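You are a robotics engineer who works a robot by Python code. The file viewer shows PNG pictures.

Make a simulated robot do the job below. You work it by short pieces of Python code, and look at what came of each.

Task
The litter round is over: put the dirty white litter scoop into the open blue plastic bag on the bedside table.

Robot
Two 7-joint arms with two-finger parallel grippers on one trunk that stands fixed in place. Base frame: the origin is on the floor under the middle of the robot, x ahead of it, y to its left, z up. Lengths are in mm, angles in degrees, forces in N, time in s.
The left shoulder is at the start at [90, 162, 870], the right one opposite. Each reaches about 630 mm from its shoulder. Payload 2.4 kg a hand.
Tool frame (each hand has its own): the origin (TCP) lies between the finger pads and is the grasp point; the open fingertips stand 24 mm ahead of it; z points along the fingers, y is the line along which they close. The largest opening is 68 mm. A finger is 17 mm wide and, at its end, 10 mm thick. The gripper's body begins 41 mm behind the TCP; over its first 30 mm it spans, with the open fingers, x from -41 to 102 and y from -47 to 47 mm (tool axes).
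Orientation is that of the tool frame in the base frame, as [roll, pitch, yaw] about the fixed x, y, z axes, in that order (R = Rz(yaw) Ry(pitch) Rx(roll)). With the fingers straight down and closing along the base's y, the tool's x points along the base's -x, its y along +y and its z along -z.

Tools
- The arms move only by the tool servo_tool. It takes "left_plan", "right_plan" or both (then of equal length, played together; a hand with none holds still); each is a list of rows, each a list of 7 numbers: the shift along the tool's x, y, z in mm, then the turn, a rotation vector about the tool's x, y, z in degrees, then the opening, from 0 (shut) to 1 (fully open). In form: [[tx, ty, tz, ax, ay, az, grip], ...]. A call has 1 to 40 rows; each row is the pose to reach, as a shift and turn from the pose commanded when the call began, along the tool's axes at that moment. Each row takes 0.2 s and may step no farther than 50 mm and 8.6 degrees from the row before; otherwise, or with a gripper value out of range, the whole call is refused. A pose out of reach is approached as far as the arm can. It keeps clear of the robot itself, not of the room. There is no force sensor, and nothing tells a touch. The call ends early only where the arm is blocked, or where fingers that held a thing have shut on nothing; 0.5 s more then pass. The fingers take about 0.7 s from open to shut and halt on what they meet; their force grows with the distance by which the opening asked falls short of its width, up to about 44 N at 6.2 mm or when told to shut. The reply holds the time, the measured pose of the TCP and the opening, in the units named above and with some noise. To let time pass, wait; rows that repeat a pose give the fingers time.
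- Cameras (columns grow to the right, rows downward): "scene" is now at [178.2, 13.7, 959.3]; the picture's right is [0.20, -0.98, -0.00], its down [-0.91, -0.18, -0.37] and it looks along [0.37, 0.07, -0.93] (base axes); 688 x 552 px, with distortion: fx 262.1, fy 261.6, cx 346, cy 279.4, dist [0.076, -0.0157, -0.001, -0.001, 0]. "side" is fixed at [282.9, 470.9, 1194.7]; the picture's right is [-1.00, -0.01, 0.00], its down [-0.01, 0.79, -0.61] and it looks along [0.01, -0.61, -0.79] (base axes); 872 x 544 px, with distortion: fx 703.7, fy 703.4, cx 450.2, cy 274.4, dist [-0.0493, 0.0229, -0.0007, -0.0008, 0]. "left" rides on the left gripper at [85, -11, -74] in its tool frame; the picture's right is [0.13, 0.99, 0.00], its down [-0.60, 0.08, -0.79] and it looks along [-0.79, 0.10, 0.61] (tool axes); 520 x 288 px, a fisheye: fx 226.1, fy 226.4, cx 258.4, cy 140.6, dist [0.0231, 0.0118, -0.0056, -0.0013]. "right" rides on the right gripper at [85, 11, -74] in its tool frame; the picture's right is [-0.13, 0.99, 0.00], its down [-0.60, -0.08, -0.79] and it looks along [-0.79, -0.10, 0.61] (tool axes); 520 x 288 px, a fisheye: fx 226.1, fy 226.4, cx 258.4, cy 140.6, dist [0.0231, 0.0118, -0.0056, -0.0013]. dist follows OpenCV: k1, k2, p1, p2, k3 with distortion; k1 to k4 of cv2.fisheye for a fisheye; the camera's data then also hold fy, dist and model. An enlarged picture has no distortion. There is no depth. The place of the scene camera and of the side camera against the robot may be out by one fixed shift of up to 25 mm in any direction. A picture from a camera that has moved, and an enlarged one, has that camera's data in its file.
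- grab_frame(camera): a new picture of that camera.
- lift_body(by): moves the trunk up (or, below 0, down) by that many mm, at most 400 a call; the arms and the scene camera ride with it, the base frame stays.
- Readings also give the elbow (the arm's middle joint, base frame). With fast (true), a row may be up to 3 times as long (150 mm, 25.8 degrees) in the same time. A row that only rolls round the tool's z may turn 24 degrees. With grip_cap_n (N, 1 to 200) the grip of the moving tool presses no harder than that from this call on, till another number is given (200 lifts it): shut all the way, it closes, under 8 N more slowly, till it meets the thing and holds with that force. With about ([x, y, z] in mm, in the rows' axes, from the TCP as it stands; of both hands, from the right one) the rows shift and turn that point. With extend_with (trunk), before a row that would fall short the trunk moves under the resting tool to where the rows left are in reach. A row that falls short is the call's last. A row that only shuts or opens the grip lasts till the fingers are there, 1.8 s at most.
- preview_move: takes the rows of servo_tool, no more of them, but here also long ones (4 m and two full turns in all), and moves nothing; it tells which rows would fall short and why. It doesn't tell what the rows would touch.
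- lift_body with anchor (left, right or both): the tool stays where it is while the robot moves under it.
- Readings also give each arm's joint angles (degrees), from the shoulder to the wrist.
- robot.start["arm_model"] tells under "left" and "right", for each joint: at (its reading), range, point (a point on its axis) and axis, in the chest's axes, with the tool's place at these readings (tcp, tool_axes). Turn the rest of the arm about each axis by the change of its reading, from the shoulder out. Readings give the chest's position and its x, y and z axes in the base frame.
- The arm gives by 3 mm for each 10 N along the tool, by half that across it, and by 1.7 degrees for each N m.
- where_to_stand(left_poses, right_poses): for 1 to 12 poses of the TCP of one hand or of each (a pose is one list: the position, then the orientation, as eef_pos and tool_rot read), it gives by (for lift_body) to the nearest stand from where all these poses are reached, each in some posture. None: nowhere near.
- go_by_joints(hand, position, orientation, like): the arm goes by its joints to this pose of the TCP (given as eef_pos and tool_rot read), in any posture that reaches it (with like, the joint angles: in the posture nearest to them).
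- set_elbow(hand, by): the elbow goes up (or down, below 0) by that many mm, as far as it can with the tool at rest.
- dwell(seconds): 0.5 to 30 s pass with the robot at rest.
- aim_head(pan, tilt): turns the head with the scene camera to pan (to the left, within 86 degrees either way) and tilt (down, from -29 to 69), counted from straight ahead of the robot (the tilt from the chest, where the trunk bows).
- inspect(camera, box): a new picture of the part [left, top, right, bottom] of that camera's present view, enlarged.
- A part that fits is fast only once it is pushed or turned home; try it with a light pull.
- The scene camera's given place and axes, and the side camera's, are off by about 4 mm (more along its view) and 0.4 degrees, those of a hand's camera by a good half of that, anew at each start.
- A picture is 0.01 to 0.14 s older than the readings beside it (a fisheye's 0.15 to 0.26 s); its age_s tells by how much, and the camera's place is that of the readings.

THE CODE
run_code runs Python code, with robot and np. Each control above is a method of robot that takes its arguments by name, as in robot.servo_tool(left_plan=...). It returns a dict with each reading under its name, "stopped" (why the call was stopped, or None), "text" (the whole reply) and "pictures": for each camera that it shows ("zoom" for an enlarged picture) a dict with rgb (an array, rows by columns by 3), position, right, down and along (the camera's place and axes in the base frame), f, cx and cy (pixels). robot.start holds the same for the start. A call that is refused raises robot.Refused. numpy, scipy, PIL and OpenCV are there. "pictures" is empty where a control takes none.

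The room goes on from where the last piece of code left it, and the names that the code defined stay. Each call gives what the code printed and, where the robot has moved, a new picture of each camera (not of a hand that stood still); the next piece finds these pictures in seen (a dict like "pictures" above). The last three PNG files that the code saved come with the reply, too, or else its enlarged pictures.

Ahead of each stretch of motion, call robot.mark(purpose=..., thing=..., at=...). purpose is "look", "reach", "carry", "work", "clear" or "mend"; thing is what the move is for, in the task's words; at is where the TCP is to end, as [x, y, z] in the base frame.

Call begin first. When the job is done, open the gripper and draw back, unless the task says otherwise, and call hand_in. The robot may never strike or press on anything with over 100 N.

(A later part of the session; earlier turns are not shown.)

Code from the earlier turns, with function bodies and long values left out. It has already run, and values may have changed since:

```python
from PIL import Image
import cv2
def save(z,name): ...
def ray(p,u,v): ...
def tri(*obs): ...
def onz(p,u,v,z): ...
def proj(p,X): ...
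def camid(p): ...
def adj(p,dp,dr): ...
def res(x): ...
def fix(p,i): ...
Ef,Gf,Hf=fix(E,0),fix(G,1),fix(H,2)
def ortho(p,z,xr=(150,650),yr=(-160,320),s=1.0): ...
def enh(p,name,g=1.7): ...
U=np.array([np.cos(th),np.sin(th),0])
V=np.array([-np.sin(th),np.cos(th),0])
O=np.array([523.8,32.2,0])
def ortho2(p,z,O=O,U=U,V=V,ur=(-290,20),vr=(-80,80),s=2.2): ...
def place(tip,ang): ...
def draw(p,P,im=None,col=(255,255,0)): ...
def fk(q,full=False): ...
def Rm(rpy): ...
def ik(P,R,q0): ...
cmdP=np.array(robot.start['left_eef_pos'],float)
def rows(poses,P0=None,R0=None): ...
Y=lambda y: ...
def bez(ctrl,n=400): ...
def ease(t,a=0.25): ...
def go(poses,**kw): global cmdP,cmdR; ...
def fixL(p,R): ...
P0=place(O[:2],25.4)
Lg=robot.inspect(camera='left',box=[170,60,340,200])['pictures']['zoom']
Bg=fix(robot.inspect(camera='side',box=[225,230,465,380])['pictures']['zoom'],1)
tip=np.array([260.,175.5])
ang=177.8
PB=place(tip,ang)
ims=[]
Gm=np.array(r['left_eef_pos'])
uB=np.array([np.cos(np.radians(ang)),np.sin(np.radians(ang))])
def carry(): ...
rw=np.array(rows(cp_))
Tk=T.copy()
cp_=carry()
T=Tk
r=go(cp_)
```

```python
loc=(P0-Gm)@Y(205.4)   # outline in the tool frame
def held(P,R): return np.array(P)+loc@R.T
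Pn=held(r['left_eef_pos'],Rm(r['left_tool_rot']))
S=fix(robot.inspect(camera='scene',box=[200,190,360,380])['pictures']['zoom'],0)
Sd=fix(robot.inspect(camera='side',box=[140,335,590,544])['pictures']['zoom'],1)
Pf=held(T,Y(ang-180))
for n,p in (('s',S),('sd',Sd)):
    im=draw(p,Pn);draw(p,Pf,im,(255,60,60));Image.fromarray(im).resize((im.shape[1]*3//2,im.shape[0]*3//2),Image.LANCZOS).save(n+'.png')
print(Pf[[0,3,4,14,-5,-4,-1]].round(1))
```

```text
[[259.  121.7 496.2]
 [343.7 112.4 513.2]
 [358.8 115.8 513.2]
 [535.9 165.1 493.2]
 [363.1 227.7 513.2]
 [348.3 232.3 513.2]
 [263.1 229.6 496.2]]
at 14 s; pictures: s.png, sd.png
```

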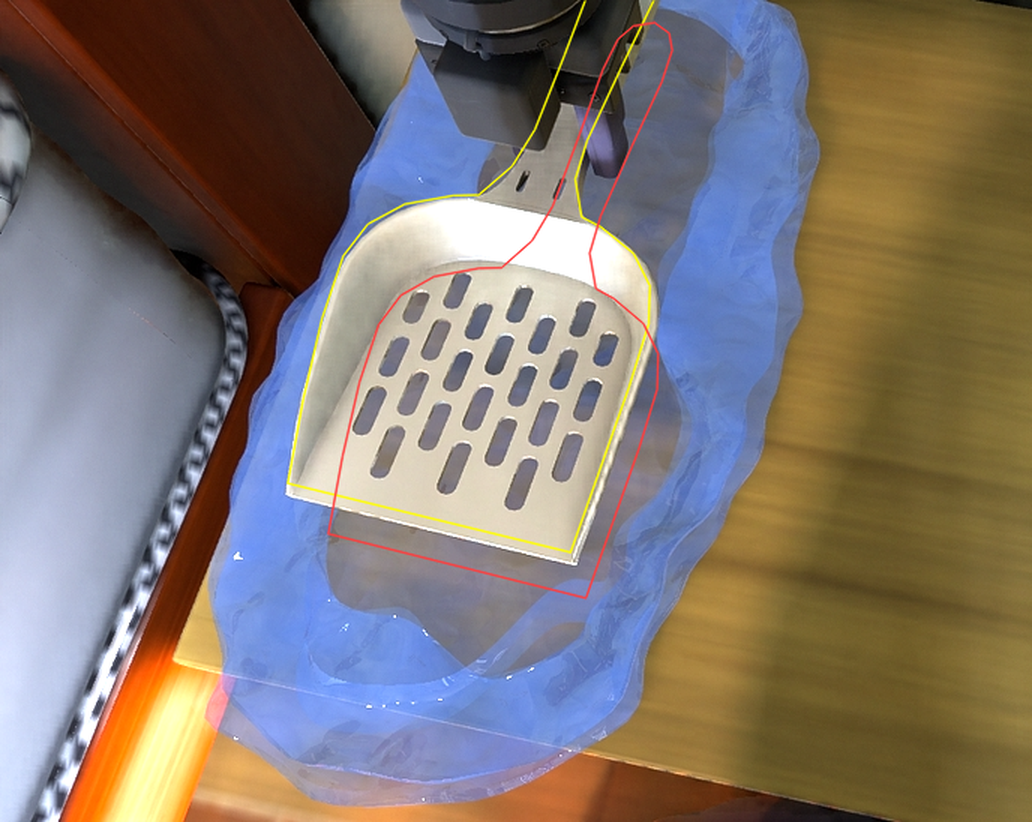

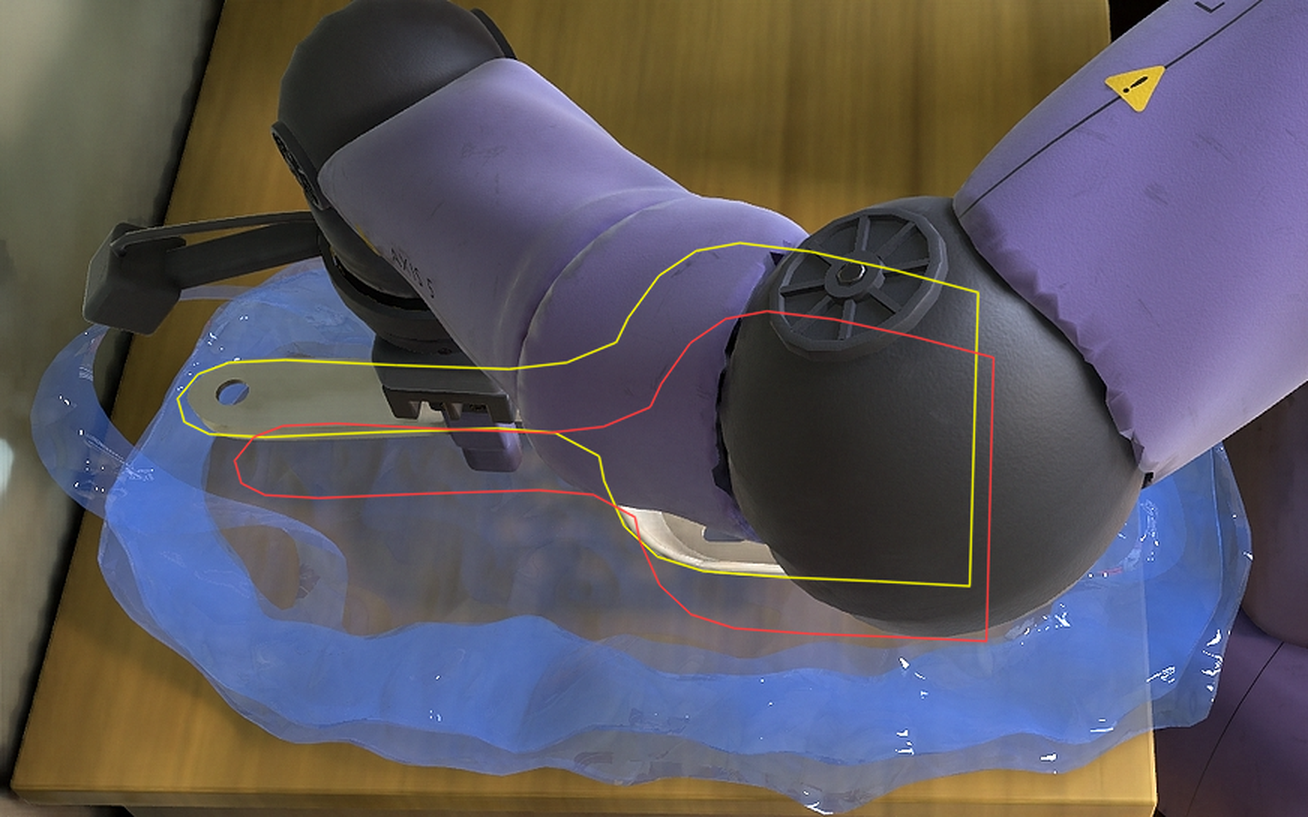

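```python
from scipy.interpolate import PchipInterpolator
T=np.array([428.,170.,512.])
robot.mark(purpose='carry',thing='dirty white litter scoop',at=[float(v) for v in T])
K=np.array([[*cmdP,0],[431.3,170,556,-0.7],[433,170,528,-5],[428.3,170,513,-0.5],[*T,0]])
f=PchipInterpolator([0,1,5,9,10],K)
poses=[(f(i)[:3],Rm([0,f(i)[3],0])@Y(ang-180),0) for i in range(1,11)]
r=go(poses)
S=fix(robot.inspect(camera='scene',box=[200,170,370,380])['pictures']['zoom'],0);enh(S,'s.png',1.2)
Sd=fix(robot.inspect(camera='side',box=[140,335,590,544])['pictures']['zoom'],1);enh(Sd,'sd.png',1.5)
Ln=robot.inspect(camera='left',box=[170,60,340,200])['pictures']['zoom']
Image.fromarray(np.clip(np.hstack([Lg['rgb'],Ln['rgb']])*2.0,0,255).astype(np.uint8)).save('l.png')
```

```text
None
time_s: 16.6
left_eef_pos: [428.9, 170.0, 514.1]
left_tool_rot: [-179.9, 0.0, -2.1]
left_gripper_width: 23.0
left_joint angles: [89.0, 38.6, -108.8, 81.7, 78.4, -58.7, -133.3]
left_elbow: [279.5, 291.5, 801.3]
right_eef_pos: [415.8, -326.1, 796.0]
right_tool_rot: [180.0, -0.1, 180.0]
right_gripper_width: 68.1
right_joint angles: [108.4, -12.3, 69.6, 86.3, 90.0, 110.7, 105.7]
right_elbow: [329.5, -135.0, 885.0]
left joints allow a turn about the tool's z of: [30.0, -310.0]
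trunk travel left (down, up): [-88.0, 762.0]
chest position: [76.6, 1.1, 874.6]
chest axes: [[0.9559, 0.0, -0.2937], [0.0, 1.0, -0.0002], [0.2937, 0.0002, 0.9559]]
head pan, tilt: [11.3, 67.8]
at 17 s; pictures: scene, left, side, s.png, sd.png, l.png
```

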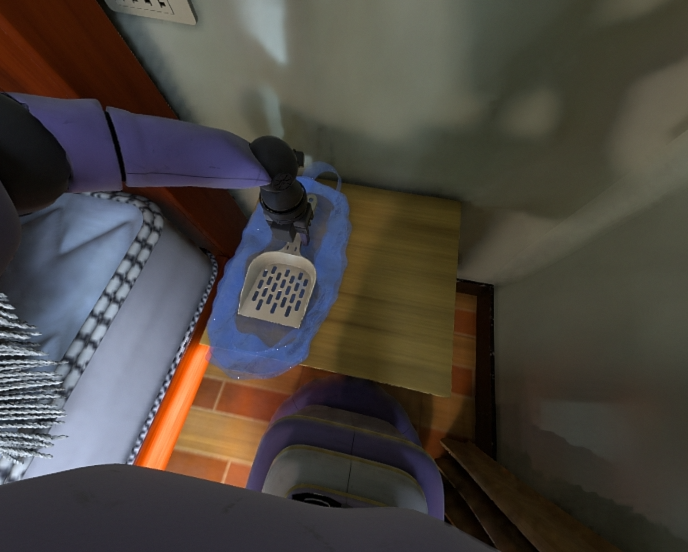

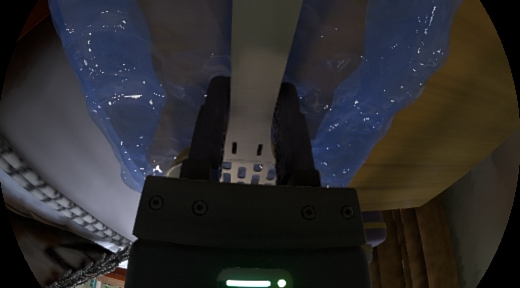

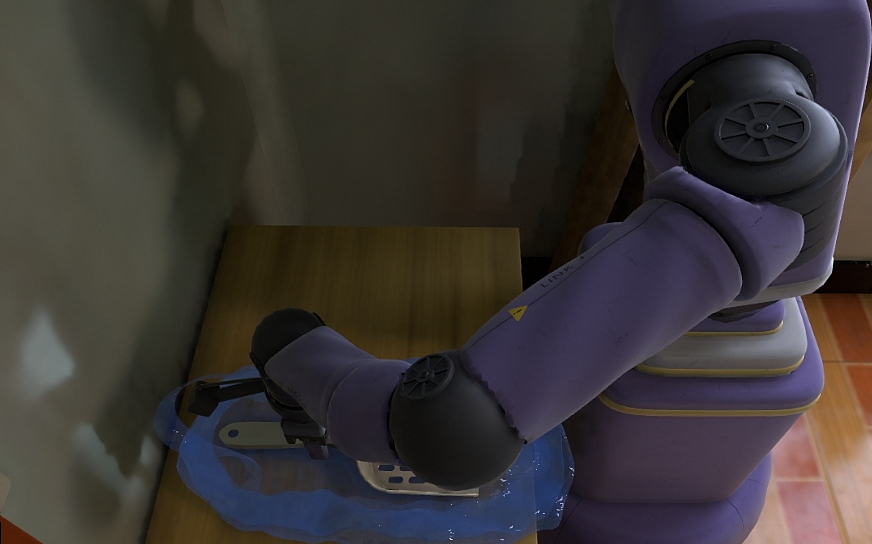

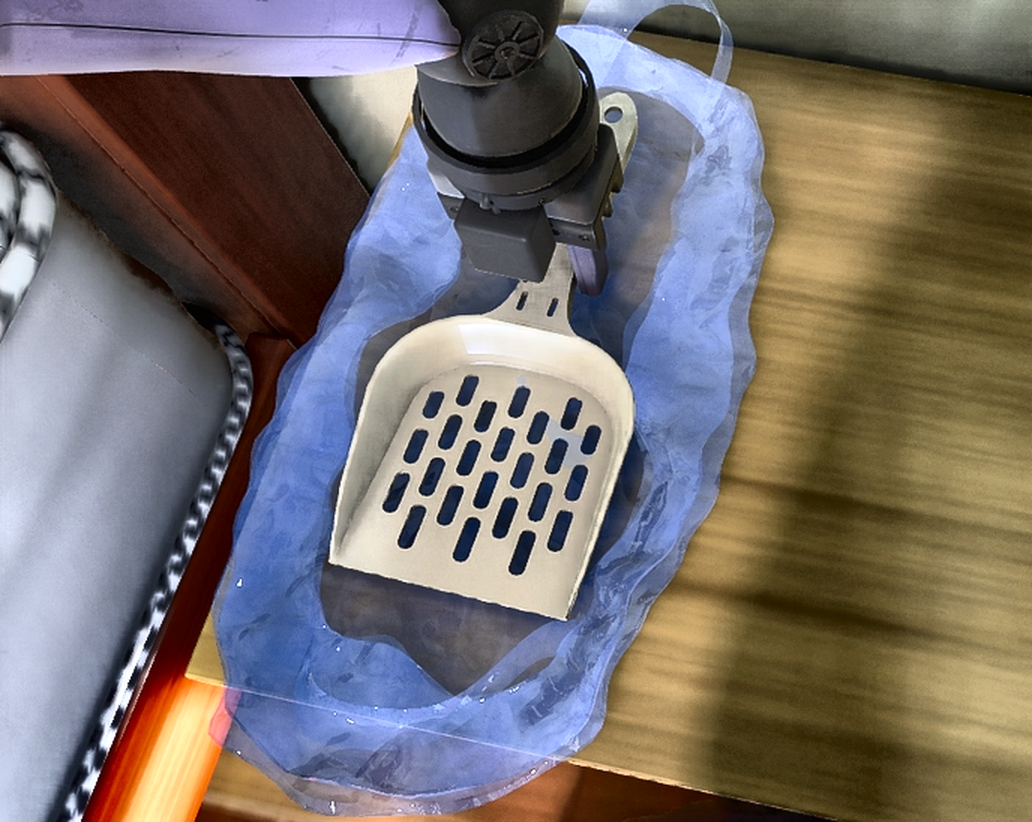

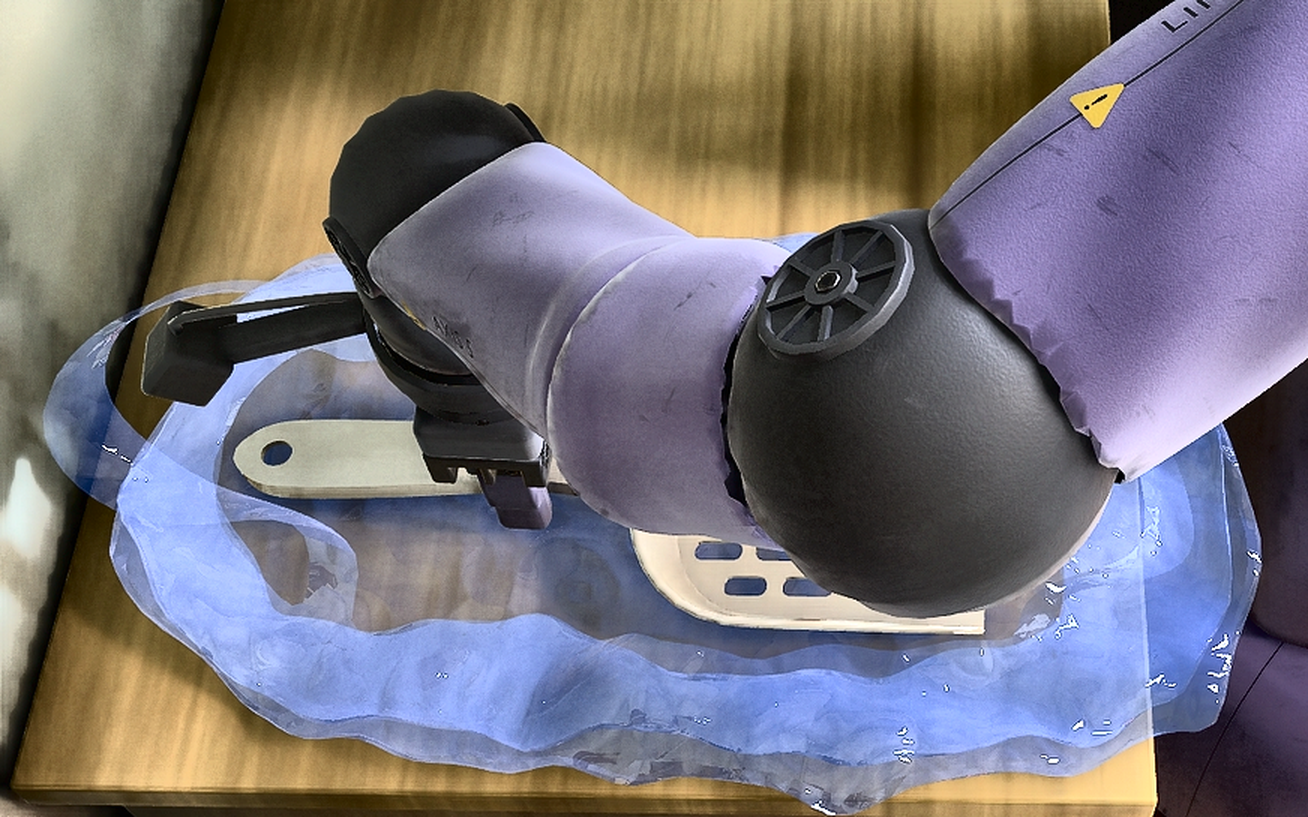

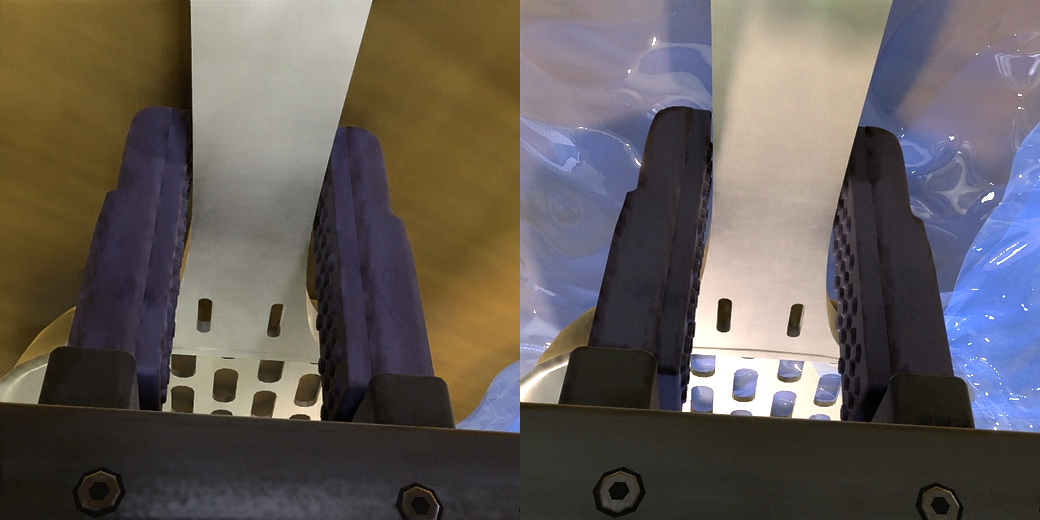

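```python
up=np.array([415.,178.,690.])
robot.mark(purpose='clear',thing='dirty white litter scoop',at=[float(v) for v in up])
Rr=Y(ang-180);b=bez([cmdP,cmdP+[0,0,70],cmdP+[0,0,120],up]);N=8
poses=[(cmdP.copy(),Rr,0.6)]+[(b(ease(i/N,0.35)),Rr,0.6+0.4*np.clip((i-3)/4,0,1)) for i in range(1,N+1)]
r=go(poses)
S=fix(robot.inspect(camera='scene',box=[195,150,365,385])['pictures']['zoom'],0);enh(S,'s.png',1.2)
Sd=fix(robot.inspect(camera='side',box=[140,335,590,544])['pictures']['zoom'],1);enh(Sd,'sd.png',1.5)
D3=robot.inspect(camera='right',box=[430,0,510,85])['pictures']['zoom'];enh(D3,'d3.png')
```

```text
None
time_s: 19.0
left_eef_pos: [415.9, 177.7, 691.2]
left_tool_rot: [179.7, 0.1, -2.1]
left_gripper_width: 67.9
left_joint angles: [115.2, 52.3, -103.1, 105.7, 93.2, -82.1, -129.6]
left_elbow: [255.9, 334.5, 886.4]
right_eef_pos: [415.8, -325.9, 796.0]
right_tool_rot: [180.0, -0.1, 180.0]
right_gripper_width: 68.1
right_joint angles: [108.5, -12.2, 69.5, 86.2, 89.9, 110.9, 105.7]
right_elbow: [329.0, -133.9, 887.5]
left joints allow a turn about the tool's z of: [40.0, -300.0]
trunk travel left (down, up): [-88.0, 762.0]
chest position: [77.1, 0.7, 873.5]
chest axes: [[0.9556, -0.0001, -0.2947], [0.0, 1.0, -0.0003], [0.2947, 0.0003, 0.9556]]
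head pan, tilt: [11.3, 67.8]
at 19 s; pictures: scene, left, side, s.png, sd.png, d3.png
```

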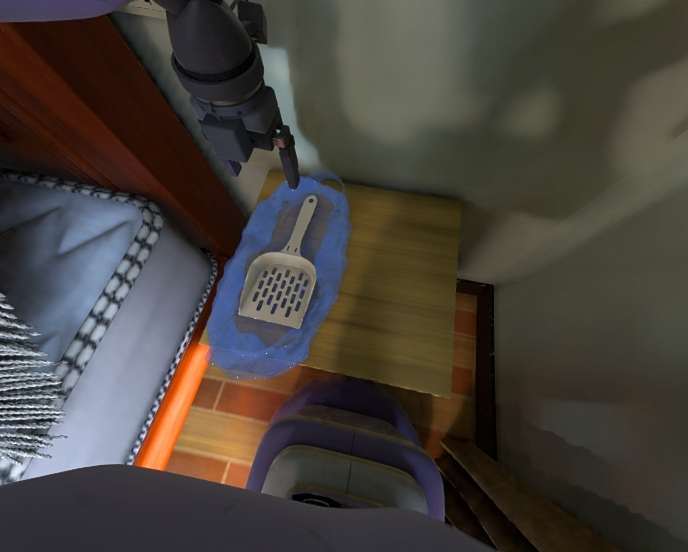

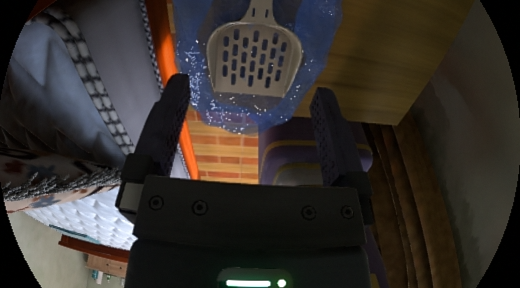

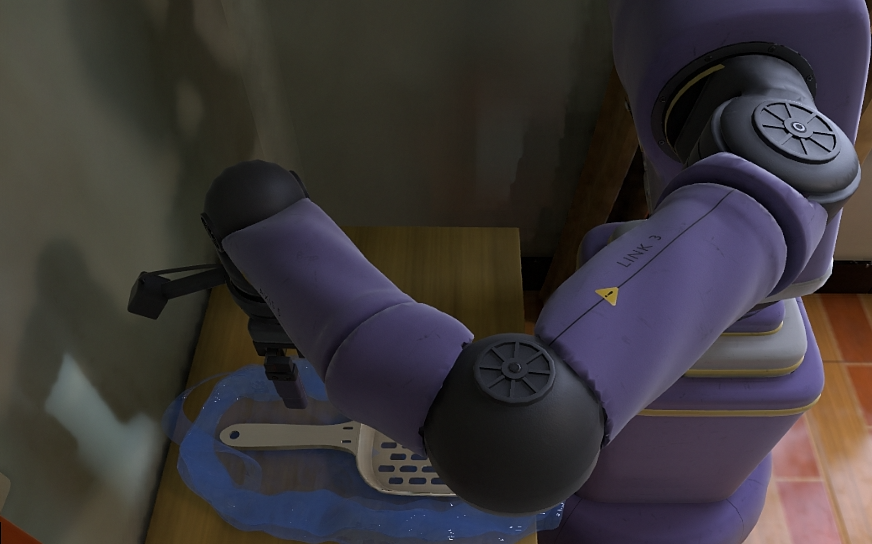

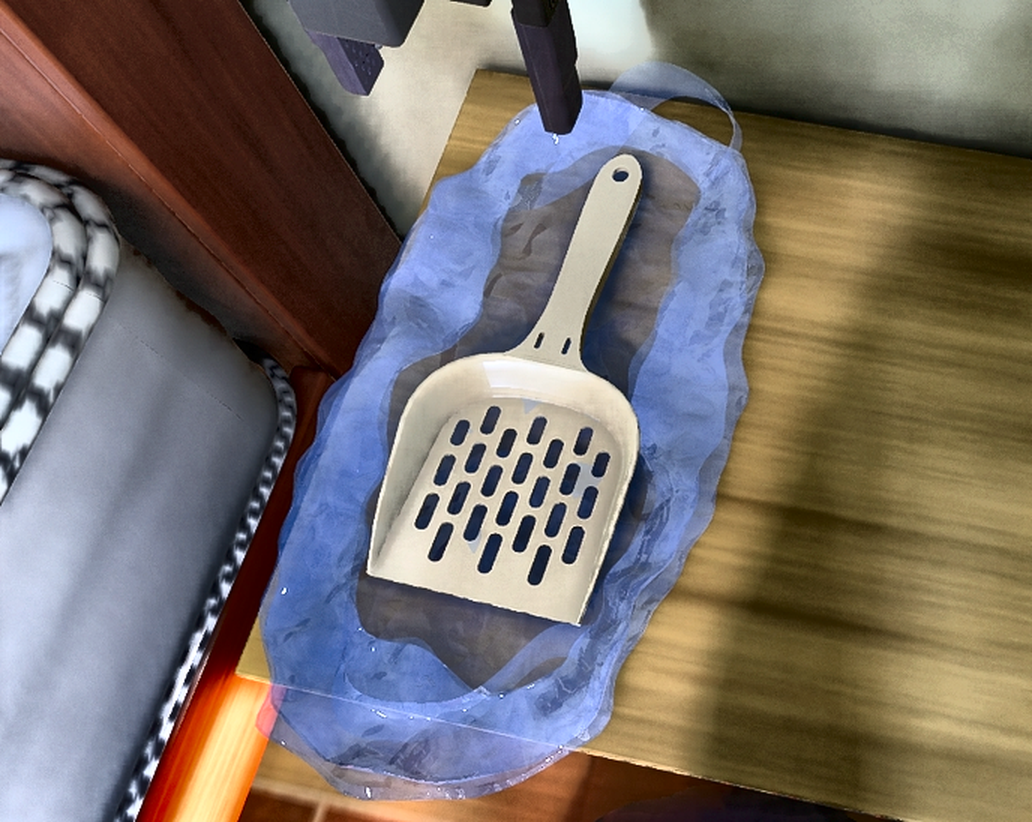

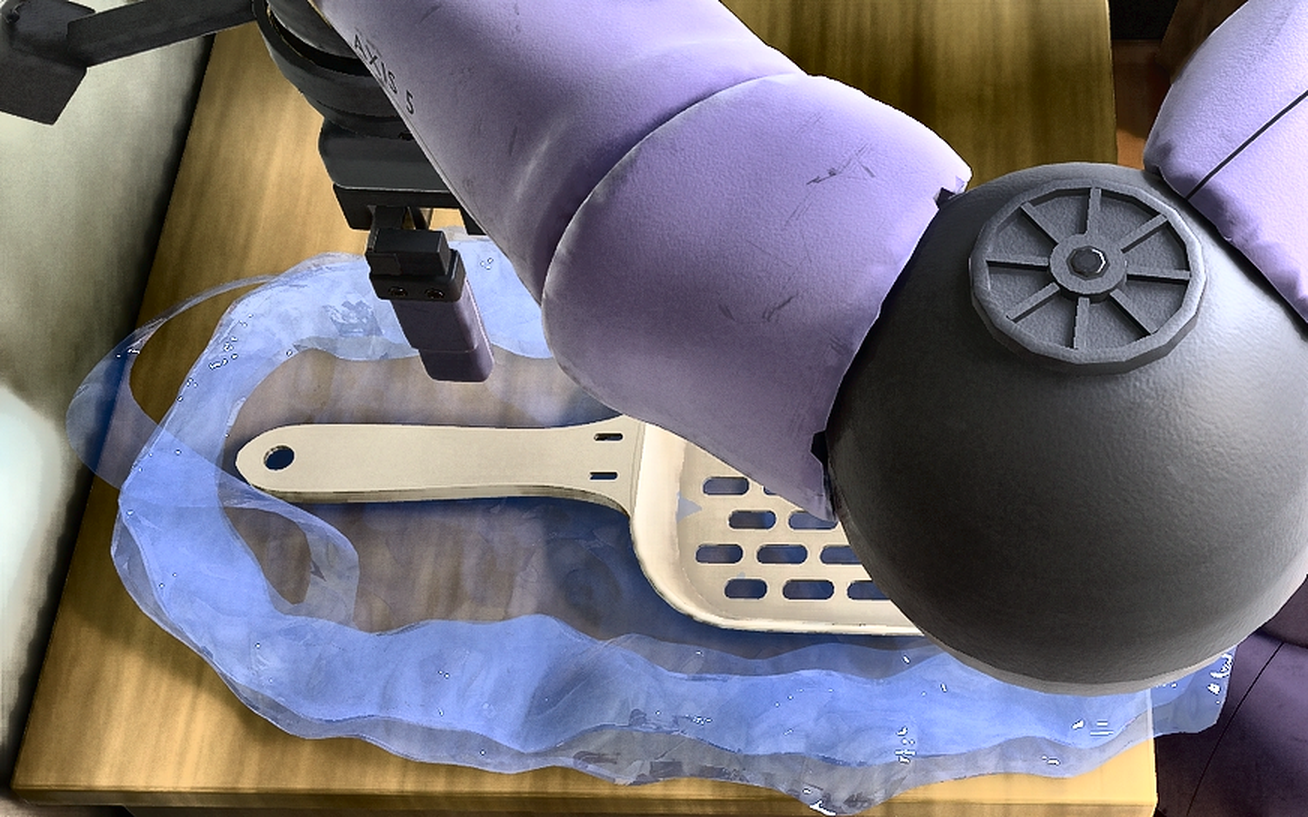

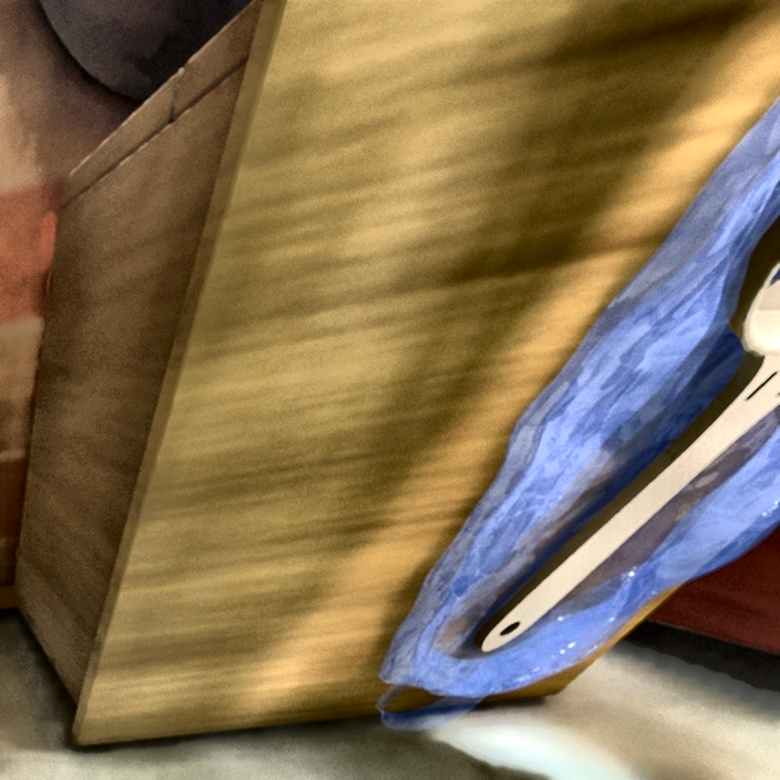

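```python
print('hole',tri((S,621/1.5,175/1.5),(Sd,279/1.5,458/1.5)))
print('slots',tri((S,540/1.5,340/1.5),(Sd,604/1.5,476/1.5)),tri((S,567/1.5,346/1.5),(Sd,608/1.5,437/1.5)))
robot.dwell(seconds=1.5)
S2=fix(robot.inspect(camera='scene',box=[195,150,365,385])['pictures']['zoom'],0);enh(S2,'s.png',1.2)
L3=robot.inspect(camera='left',box=[165,0,345,140])['pictures']['zoom'];enh(L3,'l.png',1.5)
```

```text
hole (array([519.3, 164.5, 494.2]), [0.0, 0.0])
slots (array([398.3, 175.7, 506.8]), [0.1, 0.1]) (array([398.1, 160.8, 506.6]), [0.4, 0.4])
at 21 s; pictures: scene, side, s.png, l.png
```

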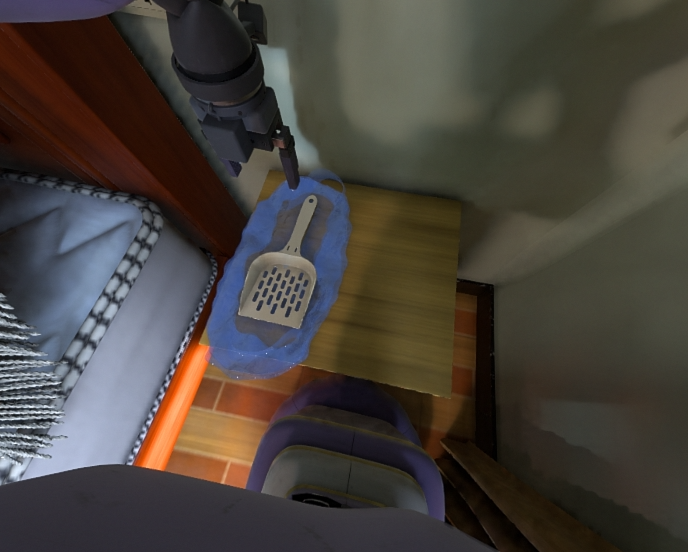

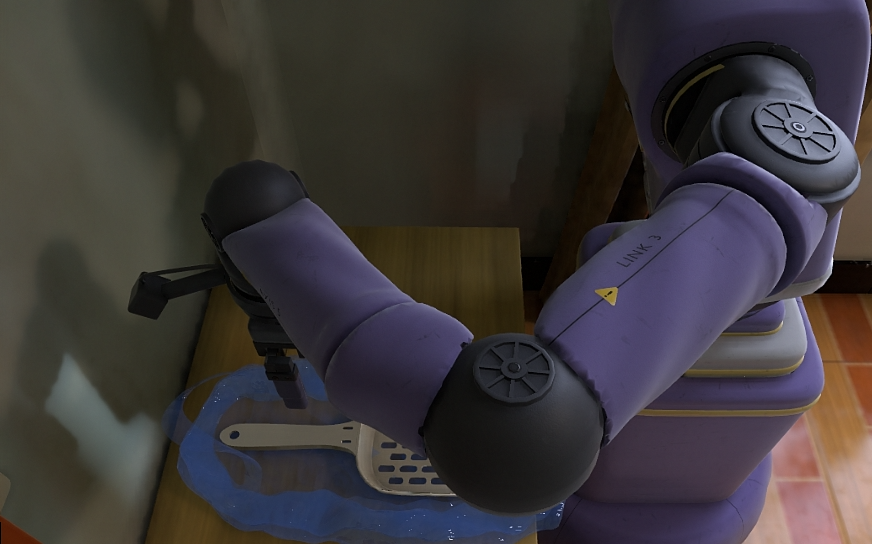

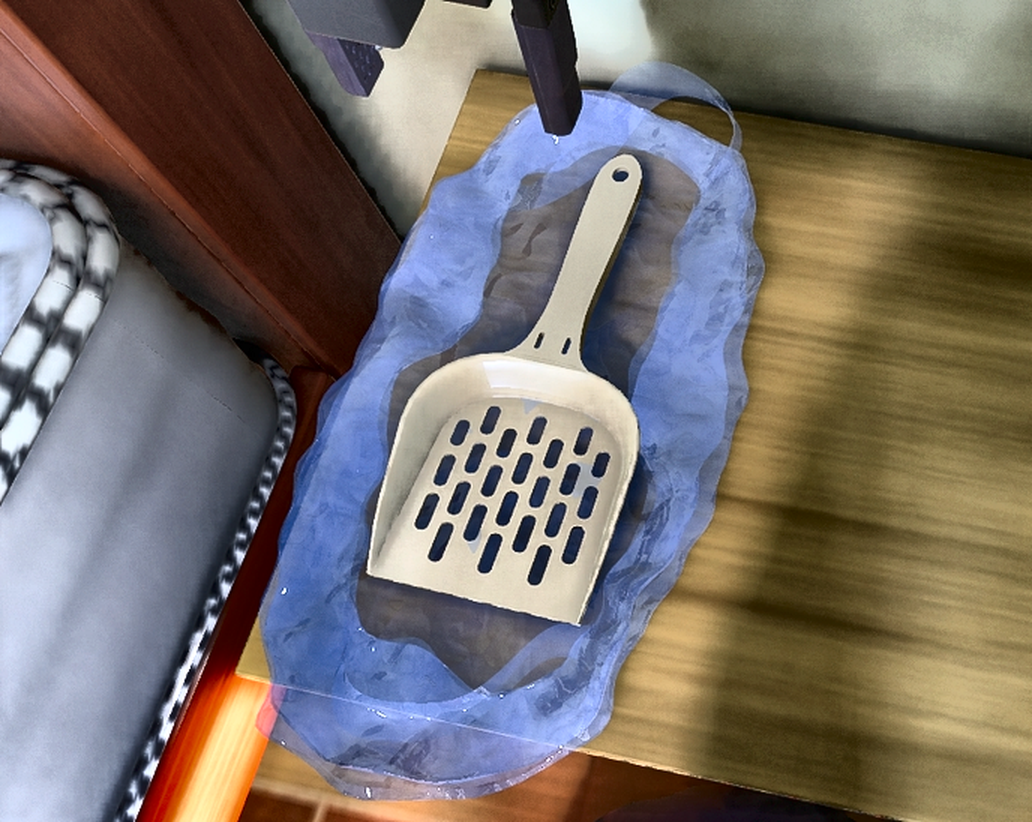

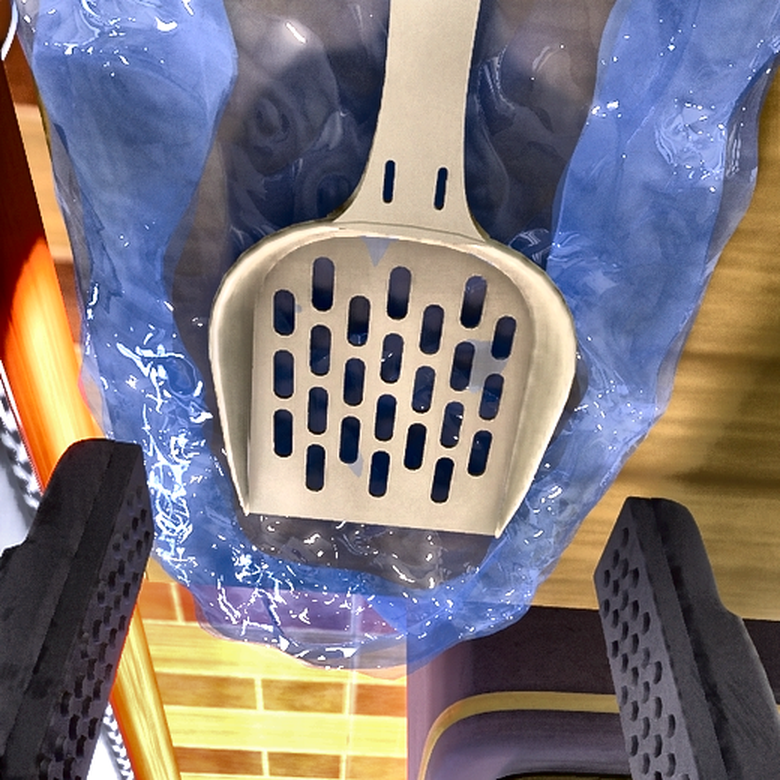

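Request:
hand_in()

```text
Handed in.
```

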